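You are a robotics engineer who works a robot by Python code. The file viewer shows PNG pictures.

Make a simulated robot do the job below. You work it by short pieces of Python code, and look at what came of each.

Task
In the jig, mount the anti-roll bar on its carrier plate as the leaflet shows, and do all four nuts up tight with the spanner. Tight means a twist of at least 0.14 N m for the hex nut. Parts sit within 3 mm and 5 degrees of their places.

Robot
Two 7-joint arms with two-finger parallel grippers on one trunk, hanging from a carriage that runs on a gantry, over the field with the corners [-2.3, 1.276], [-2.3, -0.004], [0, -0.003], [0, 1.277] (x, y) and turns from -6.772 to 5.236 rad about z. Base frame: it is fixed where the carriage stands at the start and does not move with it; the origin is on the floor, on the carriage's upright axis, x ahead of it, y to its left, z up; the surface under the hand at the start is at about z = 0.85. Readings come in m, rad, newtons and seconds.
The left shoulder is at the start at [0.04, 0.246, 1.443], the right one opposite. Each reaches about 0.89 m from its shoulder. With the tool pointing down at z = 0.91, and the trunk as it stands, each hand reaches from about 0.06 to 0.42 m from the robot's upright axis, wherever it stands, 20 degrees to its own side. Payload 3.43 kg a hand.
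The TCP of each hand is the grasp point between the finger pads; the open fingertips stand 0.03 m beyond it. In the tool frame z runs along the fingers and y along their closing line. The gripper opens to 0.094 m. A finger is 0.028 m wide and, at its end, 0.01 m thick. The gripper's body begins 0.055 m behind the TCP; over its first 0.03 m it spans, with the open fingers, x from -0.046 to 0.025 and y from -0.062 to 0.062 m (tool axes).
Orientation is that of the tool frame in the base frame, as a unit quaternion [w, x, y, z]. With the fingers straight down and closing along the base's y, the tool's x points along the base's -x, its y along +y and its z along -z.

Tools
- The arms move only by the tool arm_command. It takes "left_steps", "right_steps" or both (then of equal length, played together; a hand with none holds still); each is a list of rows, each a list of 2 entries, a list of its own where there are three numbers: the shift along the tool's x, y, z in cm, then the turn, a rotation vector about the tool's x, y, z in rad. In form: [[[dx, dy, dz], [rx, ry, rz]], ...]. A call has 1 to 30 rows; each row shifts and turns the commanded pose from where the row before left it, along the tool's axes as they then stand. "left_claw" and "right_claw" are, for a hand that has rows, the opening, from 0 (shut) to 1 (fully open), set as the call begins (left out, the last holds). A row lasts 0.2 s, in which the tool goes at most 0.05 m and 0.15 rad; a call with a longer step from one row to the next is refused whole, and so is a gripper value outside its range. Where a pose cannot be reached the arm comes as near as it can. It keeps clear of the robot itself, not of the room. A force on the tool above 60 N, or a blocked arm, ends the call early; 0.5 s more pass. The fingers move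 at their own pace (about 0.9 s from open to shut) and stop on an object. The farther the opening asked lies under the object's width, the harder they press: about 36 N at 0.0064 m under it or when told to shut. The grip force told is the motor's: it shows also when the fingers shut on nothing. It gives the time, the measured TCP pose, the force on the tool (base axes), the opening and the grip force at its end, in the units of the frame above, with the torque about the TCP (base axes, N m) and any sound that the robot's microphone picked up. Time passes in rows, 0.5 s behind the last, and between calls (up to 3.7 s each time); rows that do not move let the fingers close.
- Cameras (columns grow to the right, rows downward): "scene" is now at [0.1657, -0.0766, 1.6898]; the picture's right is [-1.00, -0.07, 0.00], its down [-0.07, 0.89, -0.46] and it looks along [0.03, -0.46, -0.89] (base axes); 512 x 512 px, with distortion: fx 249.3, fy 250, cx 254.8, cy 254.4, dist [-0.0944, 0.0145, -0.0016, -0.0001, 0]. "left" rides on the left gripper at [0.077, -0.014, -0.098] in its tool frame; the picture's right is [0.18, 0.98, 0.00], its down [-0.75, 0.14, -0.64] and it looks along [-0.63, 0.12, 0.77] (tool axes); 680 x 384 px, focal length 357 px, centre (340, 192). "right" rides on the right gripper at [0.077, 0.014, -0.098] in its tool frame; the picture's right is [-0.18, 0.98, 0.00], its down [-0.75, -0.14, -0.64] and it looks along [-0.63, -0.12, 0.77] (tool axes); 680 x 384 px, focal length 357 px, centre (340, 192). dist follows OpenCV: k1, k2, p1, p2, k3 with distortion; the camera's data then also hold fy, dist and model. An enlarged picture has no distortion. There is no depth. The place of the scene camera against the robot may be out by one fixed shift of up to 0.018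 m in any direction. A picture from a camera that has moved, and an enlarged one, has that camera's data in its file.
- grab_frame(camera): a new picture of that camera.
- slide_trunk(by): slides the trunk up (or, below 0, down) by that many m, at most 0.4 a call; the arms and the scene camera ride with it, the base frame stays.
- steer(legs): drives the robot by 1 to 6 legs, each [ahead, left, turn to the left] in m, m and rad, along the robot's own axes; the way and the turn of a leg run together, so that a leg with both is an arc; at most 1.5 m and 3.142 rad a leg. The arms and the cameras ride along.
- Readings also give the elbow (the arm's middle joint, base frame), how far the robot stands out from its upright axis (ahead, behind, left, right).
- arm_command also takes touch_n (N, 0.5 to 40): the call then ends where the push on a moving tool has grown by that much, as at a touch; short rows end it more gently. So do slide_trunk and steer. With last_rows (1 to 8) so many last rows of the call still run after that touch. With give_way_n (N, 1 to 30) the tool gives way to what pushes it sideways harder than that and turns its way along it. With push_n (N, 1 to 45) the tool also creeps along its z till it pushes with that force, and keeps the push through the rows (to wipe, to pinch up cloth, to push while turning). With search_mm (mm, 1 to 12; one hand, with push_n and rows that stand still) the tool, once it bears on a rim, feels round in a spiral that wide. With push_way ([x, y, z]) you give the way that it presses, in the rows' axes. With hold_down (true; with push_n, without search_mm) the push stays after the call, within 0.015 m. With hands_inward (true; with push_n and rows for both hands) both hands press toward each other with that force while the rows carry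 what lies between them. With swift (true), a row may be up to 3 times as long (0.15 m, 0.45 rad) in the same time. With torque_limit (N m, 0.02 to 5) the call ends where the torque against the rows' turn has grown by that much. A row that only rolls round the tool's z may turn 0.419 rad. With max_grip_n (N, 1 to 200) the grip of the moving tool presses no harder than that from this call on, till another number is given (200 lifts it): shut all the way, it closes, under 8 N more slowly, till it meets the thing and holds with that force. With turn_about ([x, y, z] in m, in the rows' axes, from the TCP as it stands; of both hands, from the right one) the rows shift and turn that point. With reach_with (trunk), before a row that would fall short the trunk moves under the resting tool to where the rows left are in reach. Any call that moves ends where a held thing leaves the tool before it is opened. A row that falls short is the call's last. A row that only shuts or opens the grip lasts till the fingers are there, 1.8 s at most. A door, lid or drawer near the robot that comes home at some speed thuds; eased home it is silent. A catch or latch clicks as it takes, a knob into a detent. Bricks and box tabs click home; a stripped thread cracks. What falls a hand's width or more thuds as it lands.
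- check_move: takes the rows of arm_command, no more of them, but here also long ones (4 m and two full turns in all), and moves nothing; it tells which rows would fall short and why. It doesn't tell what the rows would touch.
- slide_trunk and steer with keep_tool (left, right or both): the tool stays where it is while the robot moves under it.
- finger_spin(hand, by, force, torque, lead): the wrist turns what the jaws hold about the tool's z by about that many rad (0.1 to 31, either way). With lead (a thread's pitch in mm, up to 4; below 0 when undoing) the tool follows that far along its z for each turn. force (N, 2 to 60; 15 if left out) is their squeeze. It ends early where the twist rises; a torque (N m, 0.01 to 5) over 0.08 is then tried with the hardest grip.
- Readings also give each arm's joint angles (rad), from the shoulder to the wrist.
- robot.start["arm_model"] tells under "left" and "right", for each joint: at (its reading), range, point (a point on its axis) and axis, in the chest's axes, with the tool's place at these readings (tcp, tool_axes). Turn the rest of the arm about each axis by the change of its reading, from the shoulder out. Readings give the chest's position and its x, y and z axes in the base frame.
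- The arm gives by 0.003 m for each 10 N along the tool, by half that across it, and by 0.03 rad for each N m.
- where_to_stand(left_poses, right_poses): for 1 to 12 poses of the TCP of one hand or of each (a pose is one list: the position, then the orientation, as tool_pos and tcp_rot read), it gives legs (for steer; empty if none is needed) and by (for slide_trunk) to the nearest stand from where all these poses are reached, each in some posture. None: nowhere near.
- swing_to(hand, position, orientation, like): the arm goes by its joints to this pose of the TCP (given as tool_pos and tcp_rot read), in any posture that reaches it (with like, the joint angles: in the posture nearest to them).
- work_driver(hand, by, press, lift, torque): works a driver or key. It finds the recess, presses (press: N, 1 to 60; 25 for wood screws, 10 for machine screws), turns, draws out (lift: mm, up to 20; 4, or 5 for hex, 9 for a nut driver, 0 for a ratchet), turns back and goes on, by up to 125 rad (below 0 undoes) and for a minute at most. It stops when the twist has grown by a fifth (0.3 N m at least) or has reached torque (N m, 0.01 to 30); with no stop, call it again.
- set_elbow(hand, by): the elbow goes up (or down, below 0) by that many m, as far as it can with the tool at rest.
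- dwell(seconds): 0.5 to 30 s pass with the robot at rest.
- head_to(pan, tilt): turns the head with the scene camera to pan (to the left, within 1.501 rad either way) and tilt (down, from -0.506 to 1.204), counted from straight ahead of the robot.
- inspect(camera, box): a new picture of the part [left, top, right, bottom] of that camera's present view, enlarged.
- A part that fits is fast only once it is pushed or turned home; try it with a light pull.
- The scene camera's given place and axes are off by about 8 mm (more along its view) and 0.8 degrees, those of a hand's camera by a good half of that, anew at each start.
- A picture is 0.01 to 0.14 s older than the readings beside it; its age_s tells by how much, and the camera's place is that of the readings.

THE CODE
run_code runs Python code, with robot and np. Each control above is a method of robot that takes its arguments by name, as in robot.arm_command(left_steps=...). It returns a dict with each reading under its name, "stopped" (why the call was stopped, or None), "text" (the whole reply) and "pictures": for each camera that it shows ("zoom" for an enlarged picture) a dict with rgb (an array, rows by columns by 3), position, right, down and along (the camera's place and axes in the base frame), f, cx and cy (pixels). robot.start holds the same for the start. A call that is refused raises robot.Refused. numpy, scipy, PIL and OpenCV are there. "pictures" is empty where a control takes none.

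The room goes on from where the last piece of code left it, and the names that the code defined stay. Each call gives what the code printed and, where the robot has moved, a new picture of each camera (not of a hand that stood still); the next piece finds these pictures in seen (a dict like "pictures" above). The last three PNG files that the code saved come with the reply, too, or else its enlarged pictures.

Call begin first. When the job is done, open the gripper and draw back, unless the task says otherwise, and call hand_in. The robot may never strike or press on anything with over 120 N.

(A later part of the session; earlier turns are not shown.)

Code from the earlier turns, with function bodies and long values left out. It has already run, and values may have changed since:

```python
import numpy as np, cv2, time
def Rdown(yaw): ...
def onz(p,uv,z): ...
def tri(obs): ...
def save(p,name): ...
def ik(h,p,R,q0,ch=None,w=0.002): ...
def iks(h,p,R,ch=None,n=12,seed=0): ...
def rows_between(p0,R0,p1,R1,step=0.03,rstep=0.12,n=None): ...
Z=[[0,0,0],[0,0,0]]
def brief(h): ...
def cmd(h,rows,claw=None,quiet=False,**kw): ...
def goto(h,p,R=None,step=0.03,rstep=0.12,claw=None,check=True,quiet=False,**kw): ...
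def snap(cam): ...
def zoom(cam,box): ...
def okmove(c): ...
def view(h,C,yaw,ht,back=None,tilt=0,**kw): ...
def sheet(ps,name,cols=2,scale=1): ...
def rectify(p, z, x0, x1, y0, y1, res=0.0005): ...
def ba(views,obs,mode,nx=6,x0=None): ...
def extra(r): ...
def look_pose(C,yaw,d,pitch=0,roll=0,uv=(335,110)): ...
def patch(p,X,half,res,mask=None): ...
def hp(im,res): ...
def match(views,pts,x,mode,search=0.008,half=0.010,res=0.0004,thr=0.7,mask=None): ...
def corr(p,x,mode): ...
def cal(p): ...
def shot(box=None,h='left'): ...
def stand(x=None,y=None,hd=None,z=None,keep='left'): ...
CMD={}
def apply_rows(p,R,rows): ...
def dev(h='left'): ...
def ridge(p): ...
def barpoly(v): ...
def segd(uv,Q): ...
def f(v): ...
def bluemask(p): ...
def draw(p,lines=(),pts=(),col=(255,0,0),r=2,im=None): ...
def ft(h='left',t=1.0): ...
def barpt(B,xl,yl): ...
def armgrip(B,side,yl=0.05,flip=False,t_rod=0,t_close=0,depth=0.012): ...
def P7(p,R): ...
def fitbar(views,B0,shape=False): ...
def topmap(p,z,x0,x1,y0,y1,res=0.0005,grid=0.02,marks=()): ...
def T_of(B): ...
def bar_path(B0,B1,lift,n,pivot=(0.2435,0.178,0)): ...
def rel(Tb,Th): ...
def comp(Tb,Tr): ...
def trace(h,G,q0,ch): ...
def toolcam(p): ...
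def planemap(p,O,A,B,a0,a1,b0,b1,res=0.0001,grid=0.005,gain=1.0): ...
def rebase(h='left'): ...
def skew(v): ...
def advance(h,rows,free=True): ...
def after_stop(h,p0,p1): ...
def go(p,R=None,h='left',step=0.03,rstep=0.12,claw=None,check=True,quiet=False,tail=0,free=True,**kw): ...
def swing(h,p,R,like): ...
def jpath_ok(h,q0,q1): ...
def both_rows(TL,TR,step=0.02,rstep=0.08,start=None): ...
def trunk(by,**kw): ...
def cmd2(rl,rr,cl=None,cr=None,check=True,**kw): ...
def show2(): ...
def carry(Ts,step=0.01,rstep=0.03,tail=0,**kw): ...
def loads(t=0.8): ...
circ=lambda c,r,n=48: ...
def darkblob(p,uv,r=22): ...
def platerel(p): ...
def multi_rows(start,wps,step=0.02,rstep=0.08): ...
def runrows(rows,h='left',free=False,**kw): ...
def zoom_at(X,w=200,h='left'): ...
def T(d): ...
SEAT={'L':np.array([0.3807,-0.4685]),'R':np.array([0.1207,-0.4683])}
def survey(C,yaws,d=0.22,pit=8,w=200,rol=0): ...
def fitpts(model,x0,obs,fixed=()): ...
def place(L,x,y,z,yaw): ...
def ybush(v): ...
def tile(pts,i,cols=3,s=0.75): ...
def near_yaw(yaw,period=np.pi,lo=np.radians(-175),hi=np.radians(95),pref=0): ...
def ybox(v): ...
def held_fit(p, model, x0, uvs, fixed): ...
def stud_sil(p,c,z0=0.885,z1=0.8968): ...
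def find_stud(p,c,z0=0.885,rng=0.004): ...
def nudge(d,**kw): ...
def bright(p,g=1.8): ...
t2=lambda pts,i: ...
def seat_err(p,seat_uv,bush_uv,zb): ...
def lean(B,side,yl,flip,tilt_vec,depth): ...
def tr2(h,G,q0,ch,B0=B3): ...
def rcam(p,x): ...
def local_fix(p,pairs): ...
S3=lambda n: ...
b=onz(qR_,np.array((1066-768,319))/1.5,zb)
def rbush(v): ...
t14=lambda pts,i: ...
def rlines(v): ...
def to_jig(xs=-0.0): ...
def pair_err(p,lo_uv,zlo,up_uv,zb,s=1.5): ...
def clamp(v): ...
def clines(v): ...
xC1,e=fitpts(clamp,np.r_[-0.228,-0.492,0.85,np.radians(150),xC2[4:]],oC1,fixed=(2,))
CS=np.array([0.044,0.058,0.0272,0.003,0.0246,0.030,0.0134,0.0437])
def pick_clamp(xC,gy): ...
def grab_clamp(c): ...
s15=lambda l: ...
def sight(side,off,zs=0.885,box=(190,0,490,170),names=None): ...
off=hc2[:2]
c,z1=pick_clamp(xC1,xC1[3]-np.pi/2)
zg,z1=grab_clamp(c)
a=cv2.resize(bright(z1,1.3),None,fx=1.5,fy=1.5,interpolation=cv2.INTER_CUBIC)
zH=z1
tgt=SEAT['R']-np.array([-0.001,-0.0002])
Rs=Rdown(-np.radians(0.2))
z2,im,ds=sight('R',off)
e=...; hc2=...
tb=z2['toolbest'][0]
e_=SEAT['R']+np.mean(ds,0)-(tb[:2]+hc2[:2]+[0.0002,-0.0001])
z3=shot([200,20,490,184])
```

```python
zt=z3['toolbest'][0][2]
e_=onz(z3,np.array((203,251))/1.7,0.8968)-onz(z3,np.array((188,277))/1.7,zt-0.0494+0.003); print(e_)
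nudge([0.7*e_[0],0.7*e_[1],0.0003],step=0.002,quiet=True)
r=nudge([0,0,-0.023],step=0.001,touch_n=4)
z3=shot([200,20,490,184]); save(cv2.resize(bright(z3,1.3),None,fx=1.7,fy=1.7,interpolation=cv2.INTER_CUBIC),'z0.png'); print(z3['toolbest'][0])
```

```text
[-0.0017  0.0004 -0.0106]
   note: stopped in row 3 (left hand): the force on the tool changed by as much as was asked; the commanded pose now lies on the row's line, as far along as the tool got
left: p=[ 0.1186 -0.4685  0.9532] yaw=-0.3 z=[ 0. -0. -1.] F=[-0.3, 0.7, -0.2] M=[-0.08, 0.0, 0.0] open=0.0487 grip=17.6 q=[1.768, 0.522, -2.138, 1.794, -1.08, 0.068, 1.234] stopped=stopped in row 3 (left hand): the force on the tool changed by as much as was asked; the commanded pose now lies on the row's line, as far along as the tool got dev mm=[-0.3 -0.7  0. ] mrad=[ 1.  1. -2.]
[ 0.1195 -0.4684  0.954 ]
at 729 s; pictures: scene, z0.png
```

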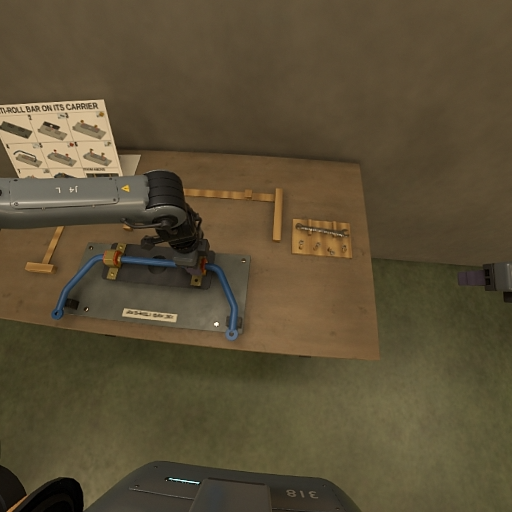

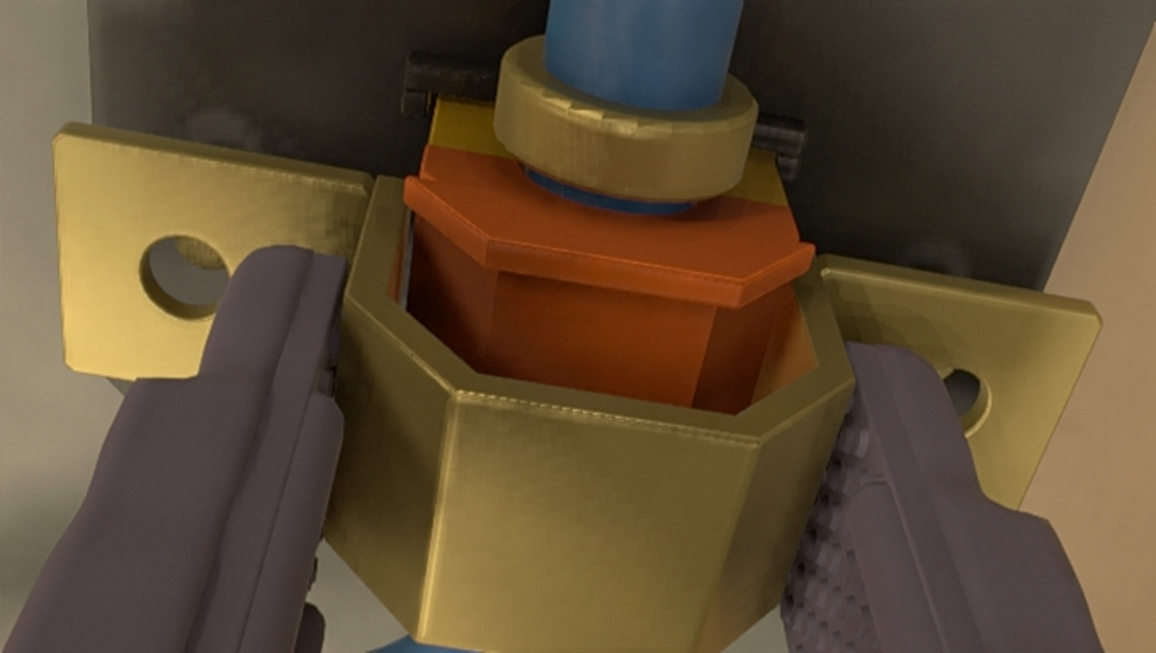

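```python
import inspect as _i
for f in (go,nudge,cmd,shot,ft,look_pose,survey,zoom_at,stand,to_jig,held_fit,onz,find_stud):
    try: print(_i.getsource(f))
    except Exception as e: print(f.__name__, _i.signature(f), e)
print(brief('left'))
print(CMD['left'])
p=shot()
save(p['rgb'],'a.png') if False else None
print(p.keys())
```

```text
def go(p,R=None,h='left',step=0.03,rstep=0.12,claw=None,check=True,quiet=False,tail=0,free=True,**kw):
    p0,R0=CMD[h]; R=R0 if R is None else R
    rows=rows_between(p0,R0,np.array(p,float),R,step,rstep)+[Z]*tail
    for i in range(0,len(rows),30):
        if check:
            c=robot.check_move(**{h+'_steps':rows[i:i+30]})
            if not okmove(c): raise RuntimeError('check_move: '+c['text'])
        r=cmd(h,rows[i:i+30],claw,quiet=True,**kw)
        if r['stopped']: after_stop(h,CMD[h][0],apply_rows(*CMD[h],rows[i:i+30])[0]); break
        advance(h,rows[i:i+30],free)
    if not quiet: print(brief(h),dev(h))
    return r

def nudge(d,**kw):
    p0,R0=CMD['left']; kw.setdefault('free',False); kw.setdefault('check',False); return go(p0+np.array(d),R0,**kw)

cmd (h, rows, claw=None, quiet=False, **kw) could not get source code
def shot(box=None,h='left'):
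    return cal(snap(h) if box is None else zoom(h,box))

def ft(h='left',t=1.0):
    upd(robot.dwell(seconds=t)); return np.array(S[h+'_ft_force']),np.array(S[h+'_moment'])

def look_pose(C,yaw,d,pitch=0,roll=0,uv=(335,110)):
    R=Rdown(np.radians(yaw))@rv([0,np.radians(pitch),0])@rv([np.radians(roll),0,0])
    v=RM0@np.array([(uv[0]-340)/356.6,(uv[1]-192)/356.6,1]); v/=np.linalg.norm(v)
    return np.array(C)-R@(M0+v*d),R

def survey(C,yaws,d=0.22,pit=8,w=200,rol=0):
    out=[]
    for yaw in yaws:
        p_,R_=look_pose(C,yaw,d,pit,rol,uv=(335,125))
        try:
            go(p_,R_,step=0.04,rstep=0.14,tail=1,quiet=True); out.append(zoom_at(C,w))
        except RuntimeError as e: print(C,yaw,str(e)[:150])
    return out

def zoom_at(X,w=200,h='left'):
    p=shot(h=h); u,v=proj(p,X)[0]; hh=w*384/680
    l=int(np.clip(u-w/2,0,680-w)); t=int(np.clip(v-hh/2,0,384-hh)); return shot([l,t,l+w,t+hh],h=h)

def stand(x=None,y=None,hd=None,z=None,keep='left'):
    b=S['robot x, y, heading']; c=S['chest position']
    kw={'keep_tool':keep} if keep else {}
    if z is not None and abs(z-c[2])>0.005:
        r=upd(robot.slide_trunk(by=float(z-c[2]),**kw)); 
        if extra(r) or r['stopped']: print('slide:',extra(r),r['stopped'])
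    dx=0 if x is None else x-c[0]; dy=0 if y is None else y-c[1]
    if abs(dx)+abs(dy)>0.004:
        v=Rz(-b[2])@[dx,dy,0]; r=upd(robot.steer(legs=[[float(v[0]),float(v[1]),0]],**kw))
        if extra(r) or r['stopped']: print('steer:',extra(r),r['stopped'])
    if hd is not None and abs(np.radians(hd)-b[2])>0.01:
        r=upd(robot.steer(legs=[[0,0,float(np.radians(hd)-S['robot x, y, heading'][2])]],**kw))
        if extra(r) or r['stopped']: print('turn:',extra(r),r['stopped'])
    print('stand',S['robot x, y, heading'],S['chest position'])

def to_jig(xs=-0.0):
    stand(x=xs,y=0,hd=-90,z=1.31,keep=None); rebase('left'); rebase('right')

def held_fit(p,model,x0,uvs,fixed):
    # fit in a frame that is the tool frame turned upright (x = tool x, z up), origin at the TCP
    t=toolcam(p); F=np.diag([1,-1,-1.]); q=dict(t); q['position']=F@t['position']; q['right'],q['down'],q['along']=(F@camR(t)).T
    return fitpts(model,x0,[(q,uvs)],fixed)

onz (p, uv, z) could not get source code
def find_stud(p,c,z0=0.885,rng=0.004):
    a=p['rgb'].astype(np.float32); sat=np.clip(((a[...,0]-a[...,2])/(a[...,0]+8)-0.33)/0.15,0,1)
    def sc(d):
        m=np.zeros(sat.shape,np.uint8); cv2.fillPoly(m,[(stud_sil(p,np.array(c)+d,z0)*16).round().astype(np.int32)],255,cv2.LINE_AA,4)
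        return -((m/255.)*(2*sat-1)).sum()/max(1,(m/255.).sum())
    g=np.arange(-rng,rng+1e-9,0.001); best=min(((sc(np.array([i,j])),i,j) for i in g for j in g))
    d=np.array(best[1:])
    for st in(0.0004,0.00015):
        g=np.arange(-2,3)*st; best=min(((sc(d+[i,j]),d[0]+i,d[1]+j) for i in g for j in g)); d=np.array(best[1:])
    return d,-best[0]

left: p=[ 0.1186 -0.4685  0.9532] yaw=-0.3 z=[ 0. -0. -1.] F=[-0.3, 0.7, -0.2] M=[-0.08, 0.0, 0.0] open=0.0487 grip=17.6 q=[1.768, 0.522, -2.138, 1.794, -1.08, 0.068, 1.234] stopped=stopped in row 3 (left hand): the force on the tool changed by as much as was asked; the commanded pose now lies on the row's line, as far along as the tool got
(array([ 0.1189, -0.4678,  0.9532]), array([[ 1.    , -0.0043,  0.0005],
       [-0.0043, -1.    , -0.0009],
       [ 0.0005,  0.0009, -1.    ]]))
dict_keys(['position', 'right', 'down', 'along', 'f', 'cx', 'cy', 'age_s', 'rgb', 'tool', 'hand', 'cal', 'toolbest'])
at 729 s; pictures: none, as the robot has not moved
```

```python
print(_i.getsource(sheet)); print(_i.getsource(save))
a=zoom_at([0.1207,-0.4683,0.90],260)
nudge([0,0,0.001],step=0.001,tail=1)
F0,M0_=ft(); print(F0,M0_)
nudge([0,-0.0009,0],step=0.001,tail=1)
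b=zoom_at([0.1207,-0.4683,0.90],260)
sheet([a['rgb'],b['rgb']],'a.png',1,1.3)
```

```text
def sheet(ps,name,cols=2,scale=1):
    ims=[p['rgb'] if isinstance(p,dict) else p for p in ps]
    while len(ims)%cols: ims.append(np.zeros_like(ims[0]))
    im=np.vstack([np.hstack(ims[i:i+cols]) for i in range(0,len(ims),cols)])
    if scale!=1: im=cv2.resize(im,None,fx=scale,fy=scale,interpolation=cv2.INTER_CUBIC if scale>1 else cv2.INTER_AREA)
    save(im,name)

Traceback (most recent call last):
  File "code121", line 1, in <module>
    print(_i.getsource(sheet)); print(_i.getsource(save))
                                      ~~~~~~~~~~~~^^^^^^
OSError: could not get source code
at 729 s; pictures: none, as the robot has not moved
```

```python
a=zoom_at([0.1207,-0.4683,0.90],260)
nudge([0,0,0.001],step=0.001,tail=1)
F0,M0_=ft(); print(F0,M0_)
nudge([0,-0.0009,0],step=0.001,tail=1)
b=zoom_at([0.1207,-0.4683,0.90],260)
sheet([a['rgb'],b['rgb']],'a.png',1,1.3)
```

```text
left: p=[ 0.1185 -0.4685  0.9536] yaw=-0.3 z=[ 0. -0. -1.] F=[0.1, -0.8, -1.7] M=[0.01, -0.05, -0.03] open=0.0487 grip=17.0 q=[1.77, 0.522, -2.138, 1.794, -1.082, 0.068, 1.234] stopped=None dev mm=[-0.4 -0.7 -0.6] mrad=[ 1.  1. -2.]
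[-0.7  0.3 -1. ] [0.   0.   0.02]
left: p=[ 0.12   -0.4687  0.9545] yaw=-0.3 z=[ 0.     0.002 -1.   ] F=[-0.2, 0.3, -1.6] M=[0.02, 0.0, 0.0] open=0.0487 grip=17.9 q=[1.77, 0.524, -2.138, 1.792, -1.082, 0.072, 1.23] stopped=None dev mm=[ 1.1 -0.   0.3] mrad=[ 3.  1. -2.]
at 731 s; pictures: scene, a.png
```

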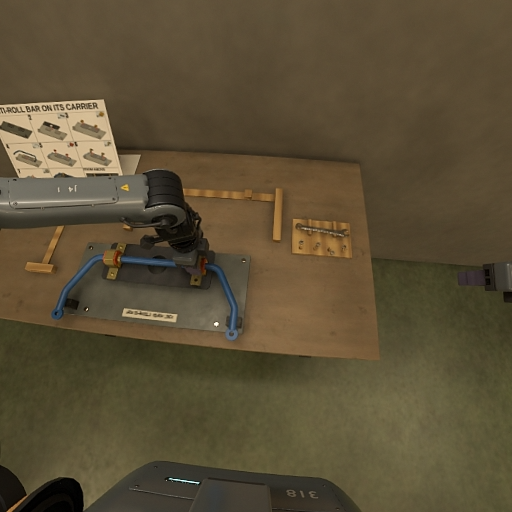

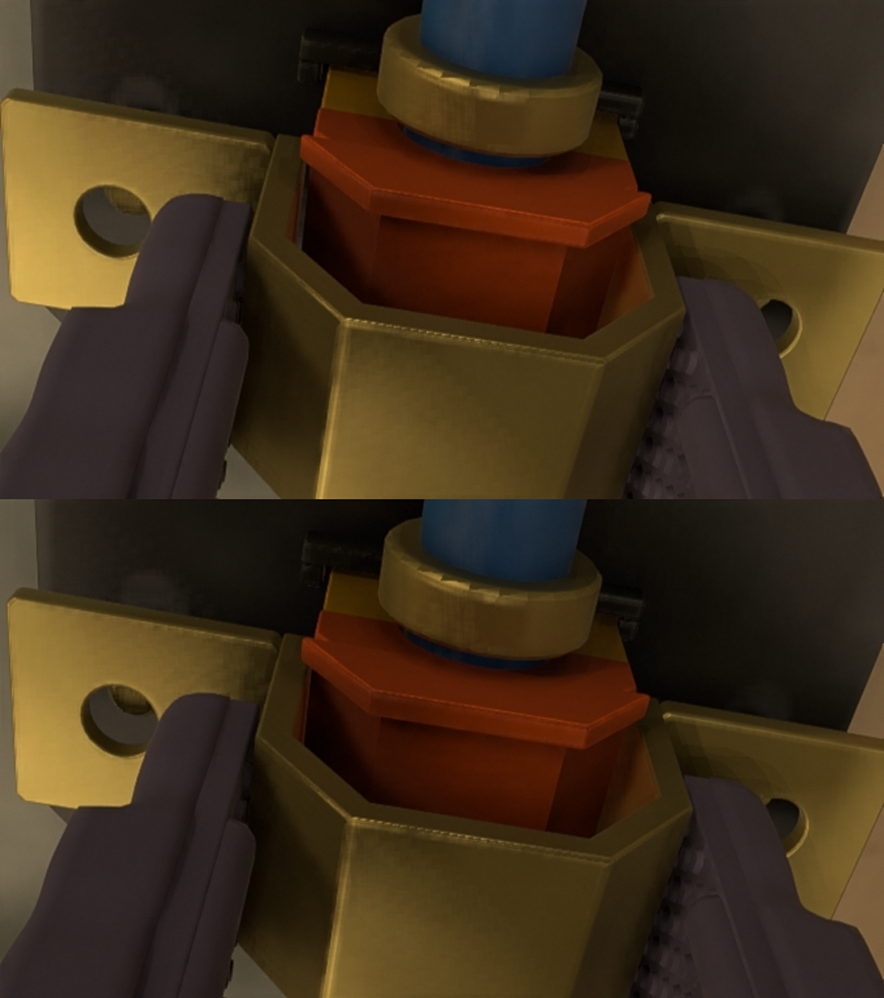

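```python
r=nudge([0,0,-0.006],step=0.001,touch_n=4)
print(ft())
b=zoom_at([0.1207,-0.4683,0.90],260)
sheet([b['rgb']],'a.png',1,1.3)
```

```text
left: p=[ 0.1199 -0.4678  0.9488] yaw=-0.3 z=[ 0. -0. -1.] F=[-0.1, -0.3, -1.5] M=[0.03, -0.04, 0.0] open=0.0487 grip=17.3 q=[1.756, 0.518, -2.14, 1.785, -1.075, 0.061, 1.229] stopped=None dev mm=[1.  0.9 0.6] mrad=[ 1.  1. -2.]
(array([-1. ,  0.2, -1.8]), array([0.03, 0.02, 0.03]))
at 734 s; pictures: scene, left, a.png
```

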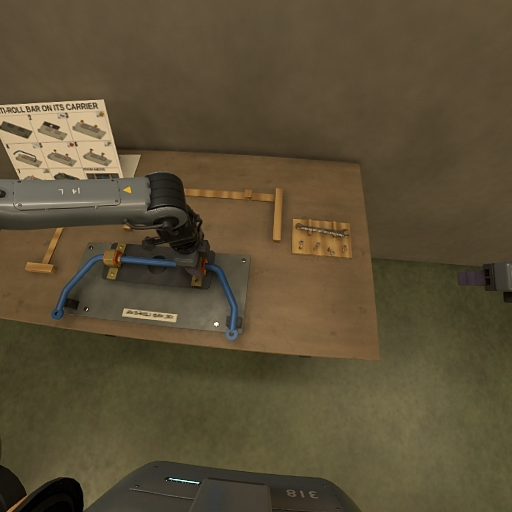

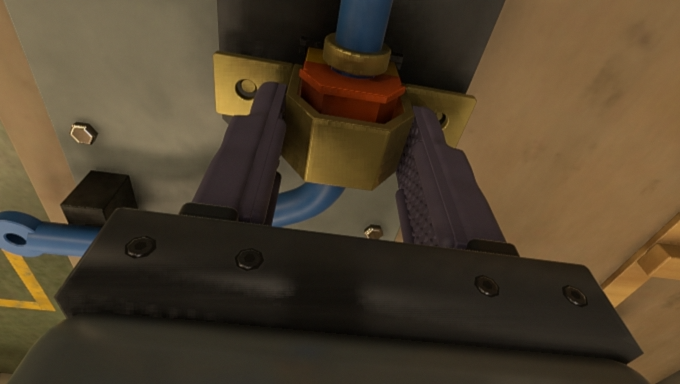

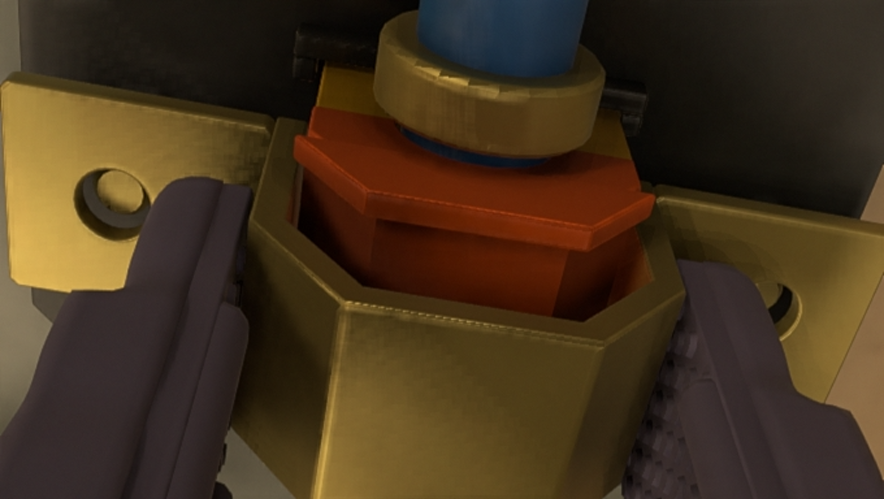

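```python
r=nudge([0,0,-0.016],step=0.001,touch_n=6)
print(ft())
b=zoom_at([0.1207,-0.4683,0.895],300)
sheet([b['rgb']],'a.png',1,1.3)
```

```text
left: p=[ 0.1188 -0.4678  0.9337] yaw=-0.3 z=[ 0.     0.004 -1.   ] F=[0.6, 1.4, 2.8] M=[0.03, 0.0, -0.05] open=0.0487 grip=17.5 q=[1.726, 0.511, -2.147, 1.763, -1.058, 0.044, 1.216] stopped=None dev mm=[-0.1  0.9  1.5] mrad=[ 5.  1. -2.]
(array([ 0.7, -0.5,  3.7]), array([ 0.19, -0.01,  0.01]))
at 738 s; pictures: scene, left, a.png
```

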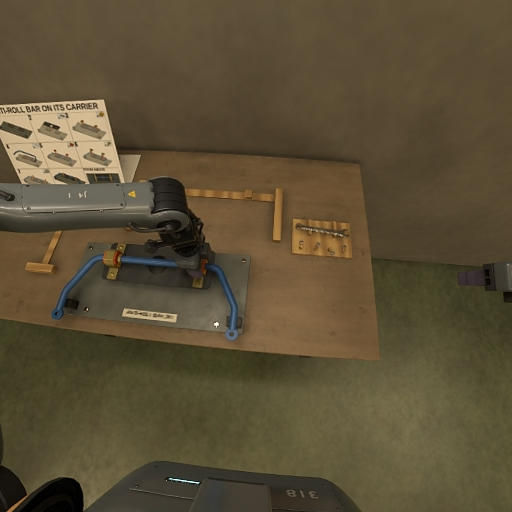

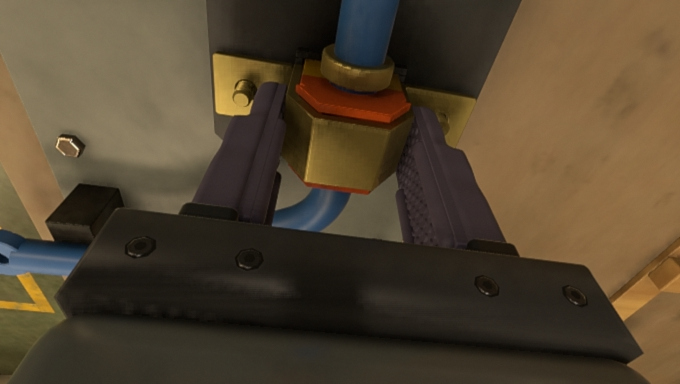

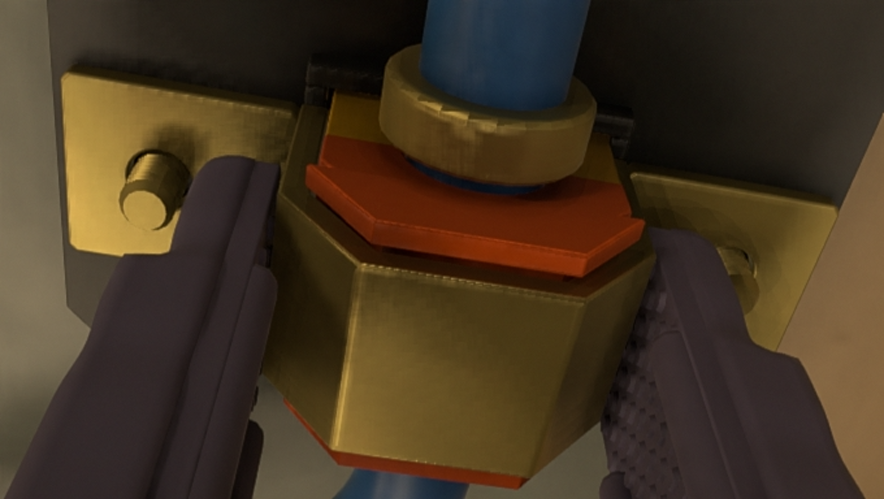

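```python
nudge([0,0,0.001],step=0.001)
cmd('left',[Z]*3,claw=0.62,max_grip_n=200)
nudge([0,0,0.06],step=0.015)
obsR=survey([0.1207,-0.4683,0.895],[0,45,-45,-90],d=0.22,pit=8,w=260)
sheet(obsR,'a.png',2,1.2)
```

```text
left: p=[ 0.1188 -0.4678  0.9337] yaw=-0.3 z=[ 0.     0.002 -1.   ] F=[-0.2, 0.1, 0.5] M=[-0.12, 0.03, -0.04] open=0.0487 grip=17.2 q=[1.726, 0.511, -2.147, 1.763, -1.058, 0.042, 1.216] stopped=None dev mm=[-0.1  0.9  0.5] mrad=[ 3.  1. -2.]
left: p=[ 0.1189 -0.4689  0.9328] yaw=-0.3 z=[ 0.002  0.002 -1.   ] F=[0.8, -0.3, 0.4] M=[0.02, -0.04, 0.04] open=0.0586 grip=0.1 q=[1.724, 0.511, -2.147, 1.761, -1.056, 0.042, 1.216] stopped=None
left: p=[ 0.1203 -0.4675  0.9939] yaw=-0.3 z=[ 0.     0.002 -1.   ] F=[-0.7, 1.1, 0.7] M=[0.0, 0.01, 0.01] open=0.0586 grip=0.1 q=[1.836, 0.55, -2.1, 1.838, -1.141, 0.12, 1.248] stopped=None dev mm=[1.4 1.2 0.7] mrad=[ 3.  1. -2.]
at 748 s; pictures: scene, left, a.png
```

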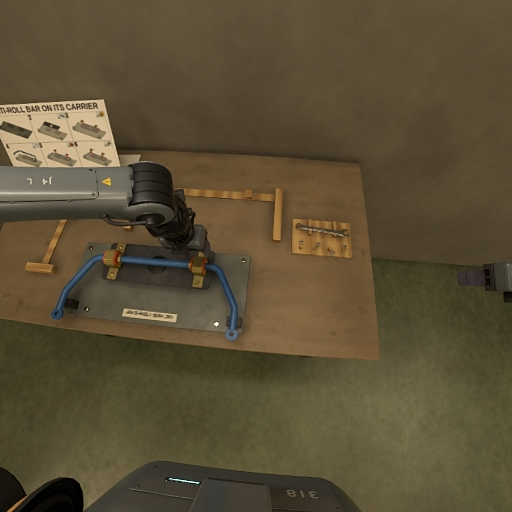

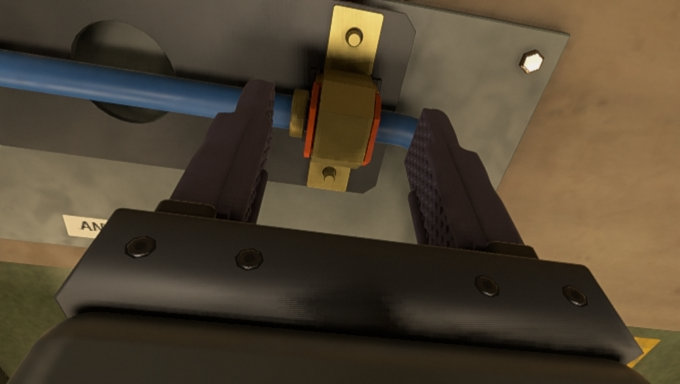

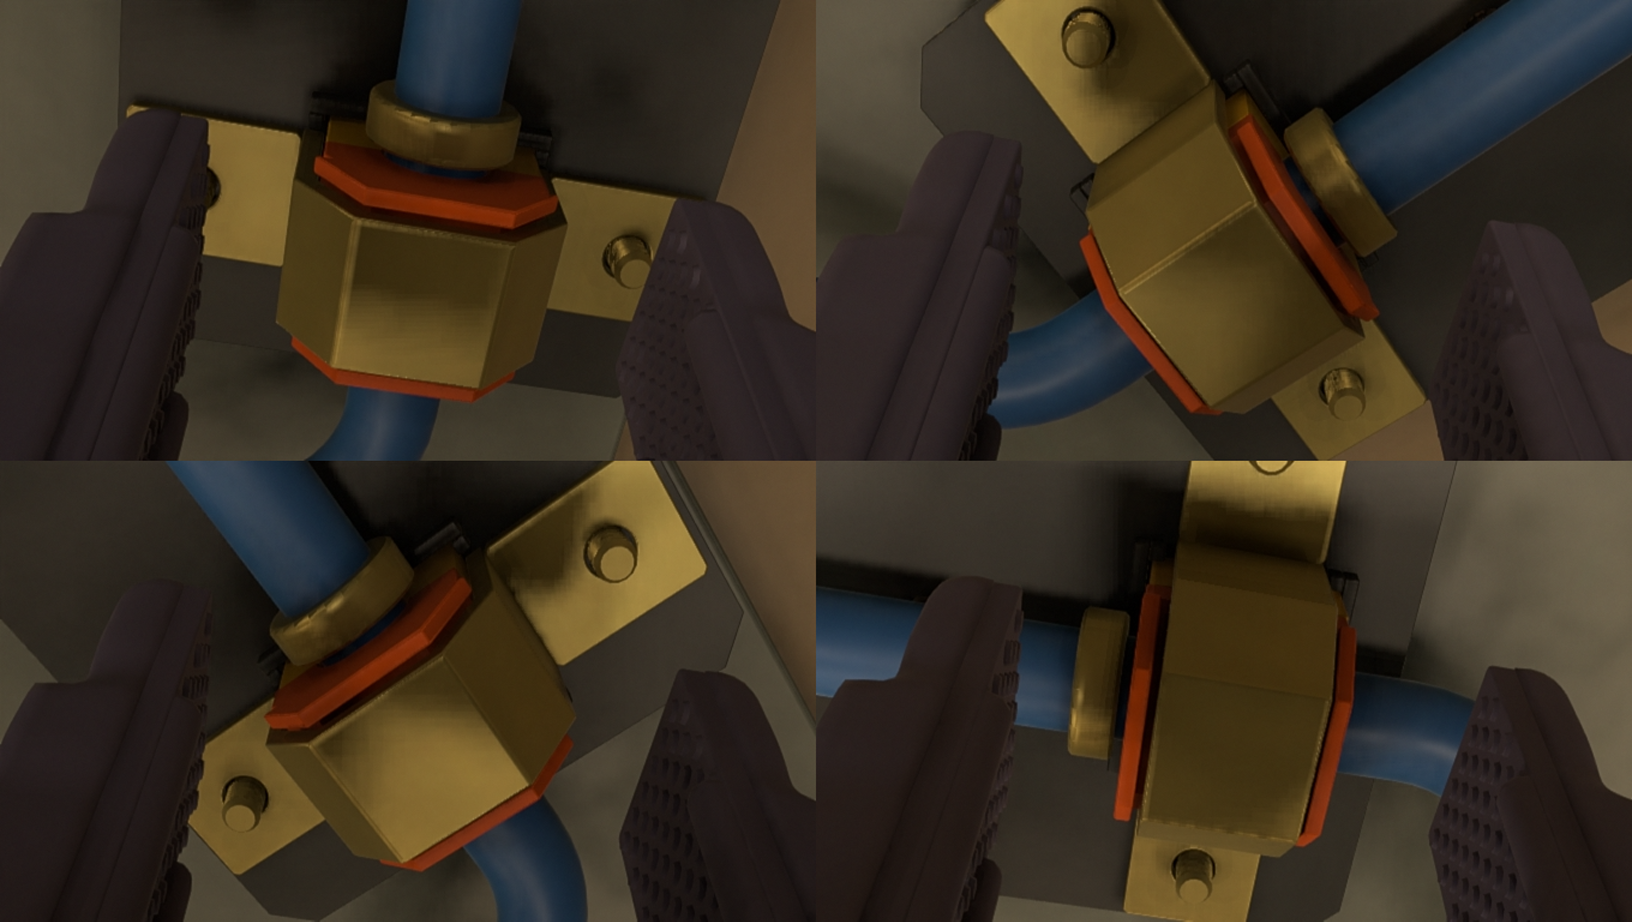

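```python
p0,R0=CMD['left']
go([0.12,-0.40,1.08],Rdown(np.radians(-90)),step=0.04)
stand(x=-0.40,y=0,hd=-90,z=1.31,keep=None); rebase('left'); rebase('right')
print(brief('left'))
s=snap('scene')
save(s['rgb'],'a.png')
```

```text
left: p=[ 0.1201 -0.3999  1.0807] yaw=-89.8 z=[ 0.0014  0.0014 -1.    ] F=[0.1, -0.1, 0.1] M=[0.02, 0.02, -0.02] open=0.0586 grip=0.1 q=[2.087, 0.637, -2.068, 2.159, -1.201, 0.246, -0.105] stopped=None dev mm=[0.1 0.1 0.5] mrad=[ 1. -1.  2.]
stand [-0.3989, 0.0018, -1.573] [-0.4001, 0.0008, 1.3089]
left: p=[-0.2298 -0.4012  1.08  ] yaw=-90.0 z=[ 0.0014  0.0014 -1.    ] F=[-1.0, 0.1, -0.5] M=[0.02, -0.02, 0.03] open=0.0586 grip=0.0 q=[2.086, 0.635, -2.07, 2.155, -1.201, 0.246, -0.106] stopped=None
at 751 s; pictures: scene, right, left, a.png
```

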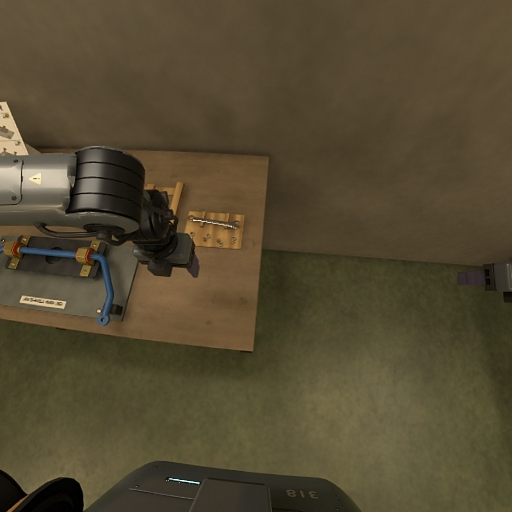

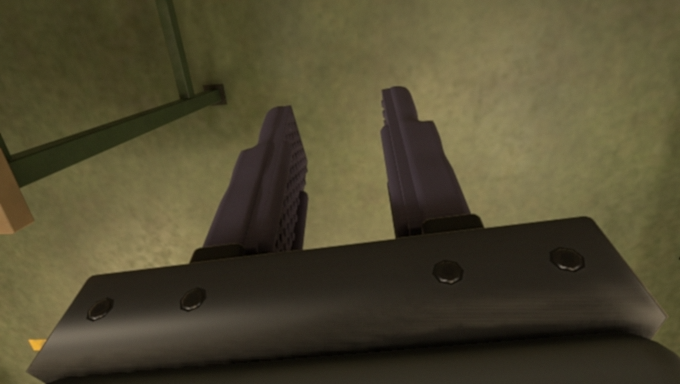

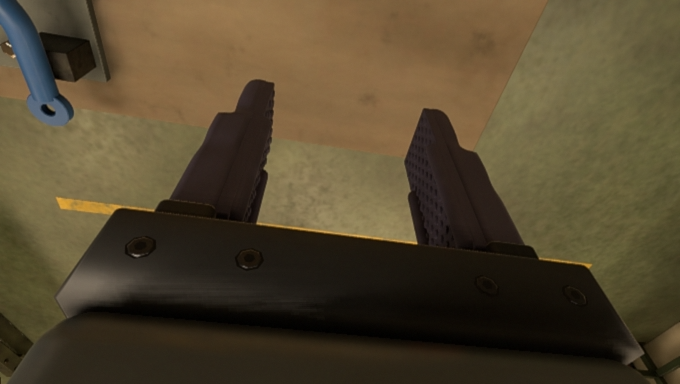

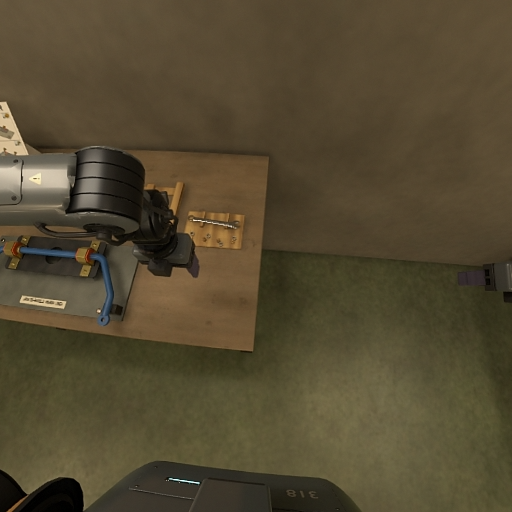

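```python
cmd('left',[Z],claw=1.0,quiet=True)
C=np.array([-0.25,-0.605,0.865])
obsN=[]
for yaw in (-90,-40,0,-140):
    p_,R_=look_pose(C,yaw,0.27,12,0,uv=(335,115))
    try:
        go(p_,R_,step=0.04,rstep=0.14,tail=1,quiet=True); print(p_.round(3)); obsN.append(zoom_at(C,380))
    except RuntimeError as e: print(yaw,str(e)[:200])
sheet(obsN,'a.png',2,1.4)
```

```text
[-0.245 -0.622  1.012]
[-0.234 -0.612  1.012]
[-0.233 -0.6    1.012]
[-0.26  -0.62   1.012]
at 762 s; pictures: scene, left, a.png
```

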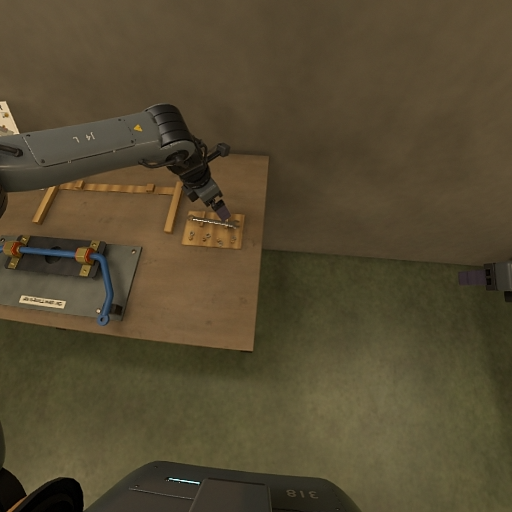

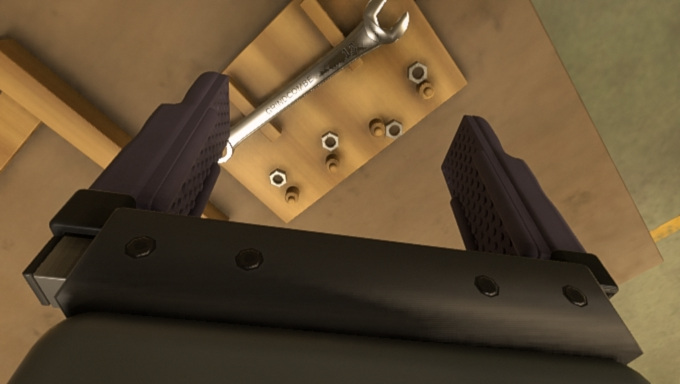

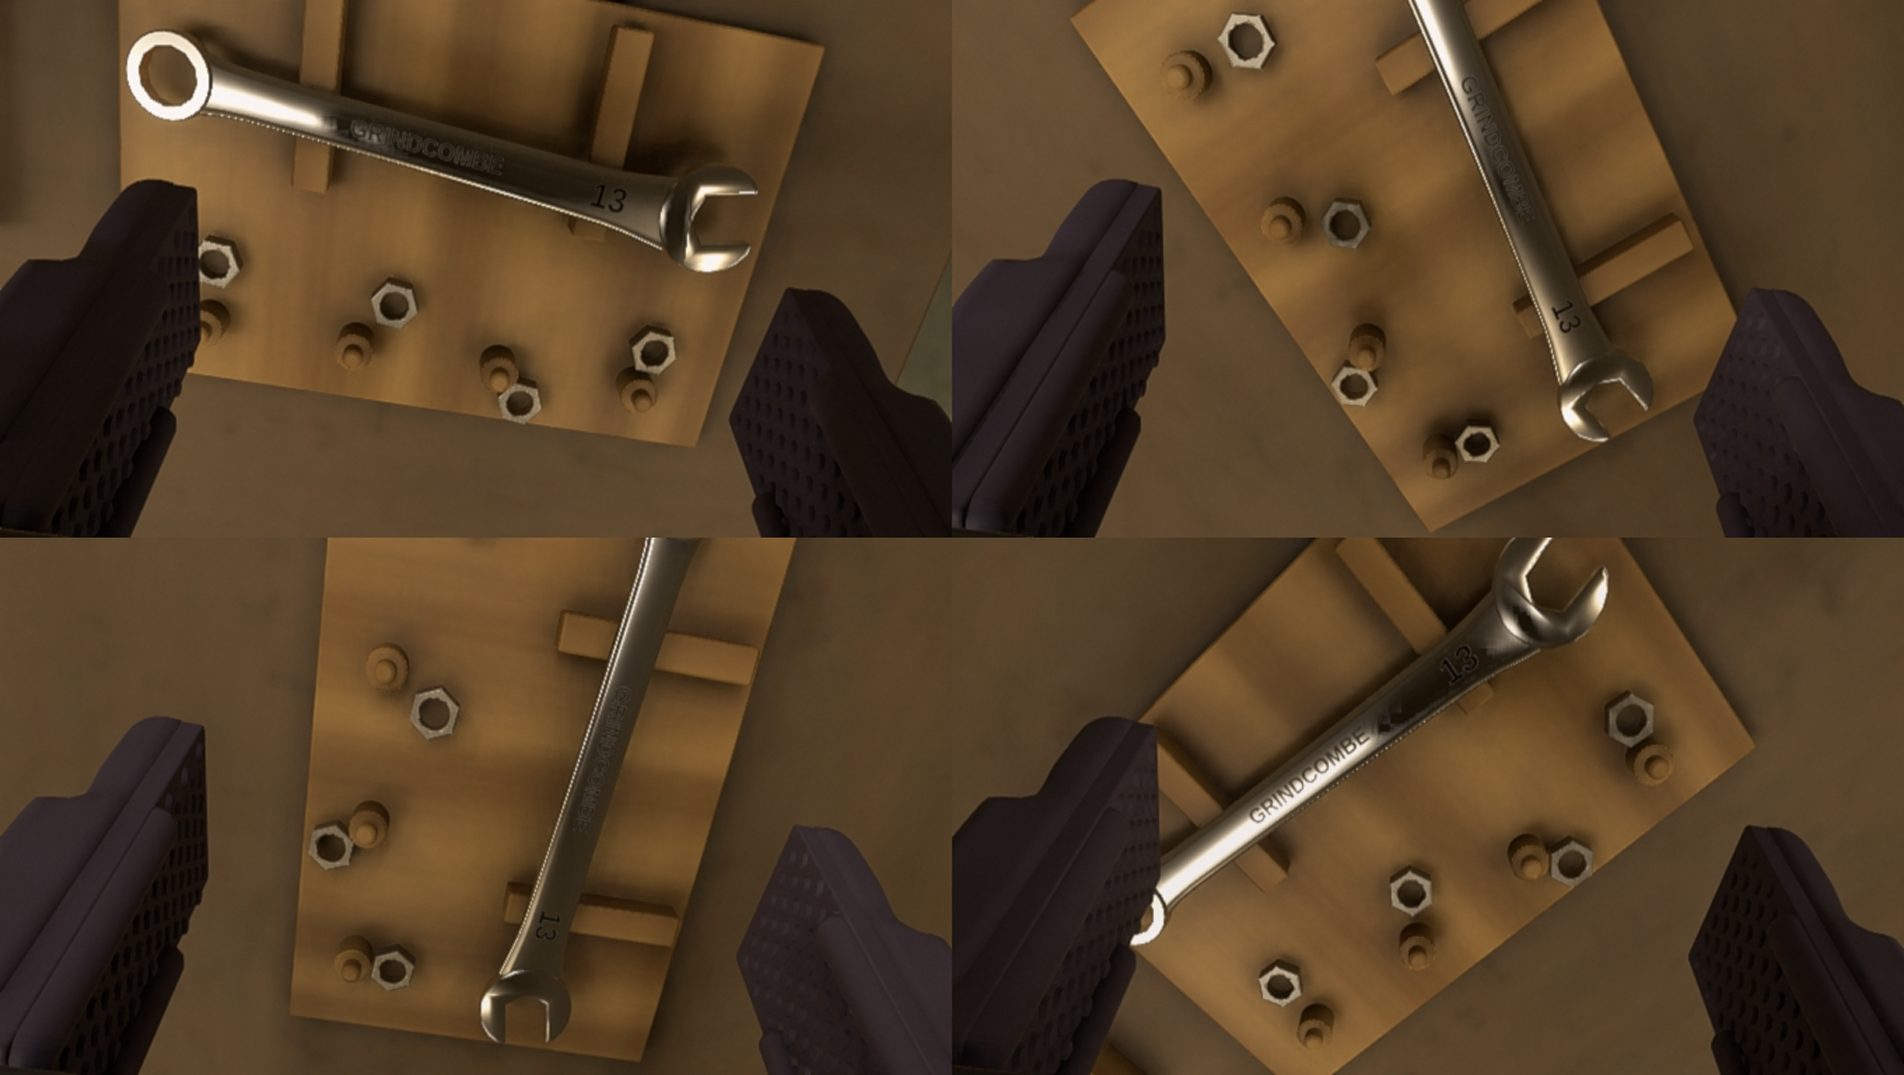

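```python
def sh2(u,v,sc=1.4,W=680,H=384):
    i=int(u//(W*sc))+2*int(v//(H*sc)); return i,((u%(W*sc)+0.5)/sc-0.5,(v%(H*sc)+0.5)/sc-0.5)
def tris(obs,pts,sc=1.4):
    L=[]
    for u,v in pts:
        i,uv=sh2(u,v,sc); L.append((obs[i],uv))
    return tri(L)
P={'N1':[(218,262),(1247,41),(1279,985)],'N2':[(393,303),(1346,223),(435,713),(1411,892)],'N3':[(519,402),(1355,386),(331,846),(1571,862)],'N4':[(654,351),(1477,443),(393,969),(1631,717)],
'P1':[(1181,73),(1316,1040)],'P2':[(352,353),(1278,224),(385,670),(1418,956)],'P3':[(499,380),(1364,357),(366,831),(1531,863)],'P4':[(642,400),(1440,468),(351,971),(1659,768)],
'board_fr':[(696,446),(1432,530),(291,1014),(1755,745)],'board_br':[(825,47),(640,1062)],'13':[(608,198),(1566,317),(548,926),(1459,663)]}
for k,v in P.items(): print(k,tris(obsN,v))
```

```text
N1 (array([-0.1746, -0.5932,  0.8666]), [0.000426915735815716, 0.0002848816445491924, 0.0007088100559926142])
N2 (array([-0.2273, -0.5886,  0.8635]), [0.0008872614062244622, 0.0011969658203703007, 0.00046101777147186364, 0.0009310421737688018])
N3 (array([-0.2717, -0.5632,  0.8636]), [0.0007460203828893132, 0.0013487081633978852, 0.0007232408538185758, 0.0003795090108916356])
N4 (array([-0.3105, -0.587 ,  0.8628]), [0.0007429361333778638, 0.0010667867994926465, 0.0005143381972024066, 0.0004366429034969065])
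P1 (array([-0.1729, -0.5741,  0.875 ]), [0.00158388096613256, 0.0015838809661326053])
P2 (array([-0.2169, -0.5733,  0.8712]), [0.0007360633608484587, 0.0007928007583511054, 0.0002170348808624301, 0.0010630332002952013])
P3 (array([-0.2627, -0.5732,  0.8715]), [0.0007410719566844522, 0.0009417078662354868, 0.0005348952255225891, 0.00034083706049202304])
P4 (array([-0.3079, -0.5738,  0.8732]), [0.0007766768649521742, 0.0008233920453842599, 0.0002351677535222856, 0.0010521985797844213])
board_fr (array([-0.335 , -0.5549,  0.8584]), [0.00038556761727970914, 0.0011866699113110462, 0.0006723993448778039, 0.0005569184714659843])
board_br (array([-0.3338, -0.6789,  0.859 ]), [0.0006167799806812918, 0.0006167799806813737])
13 (array([-0.282 , -0.6323,  0.8752]), [0.0009143479849529424, 0.0009474109431768612, 0.00030519148040331106, 0.0006529704832899846])
at 762 s; pictures: none, as the robot has not moved
```

```python
import time
C=np.array([-0.245,-0.615,0.868])
obsO=[]
for yaw,pit in ((-90,-25),(-90,25)):
    p_,R_=look_pose(C,yaw,0.27,pit,0,uv=(335,100))
    try:
        go(p_,R_,step=0.04,rstep=0.14,tail=1,quiet=True); print(p_.round(3)); obsO.append(zoom_at(C,340))
    except RuntimeError as e: print(yaw,str(e)[:200])
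sheet(obsO,'a.png',1,2.0)
save(topmap(obsO[-1],0.864,-0.35,-0.14,-0.69,-0.545,res=0.0002,grid=0.01),'b.png')
```

```text
-90 check_move: left hand would fall short: row 4, 5, 6, 7, 8 (row 4: joint 3 at its end (1 is at the shoulder); short by 0.006 m and 0.052 rad; no clear posture reaches the last pose from here; with reac
[-0.242 -0.588  1.015]
at 764 s; pictures: scene, left, a.png, b.png
```

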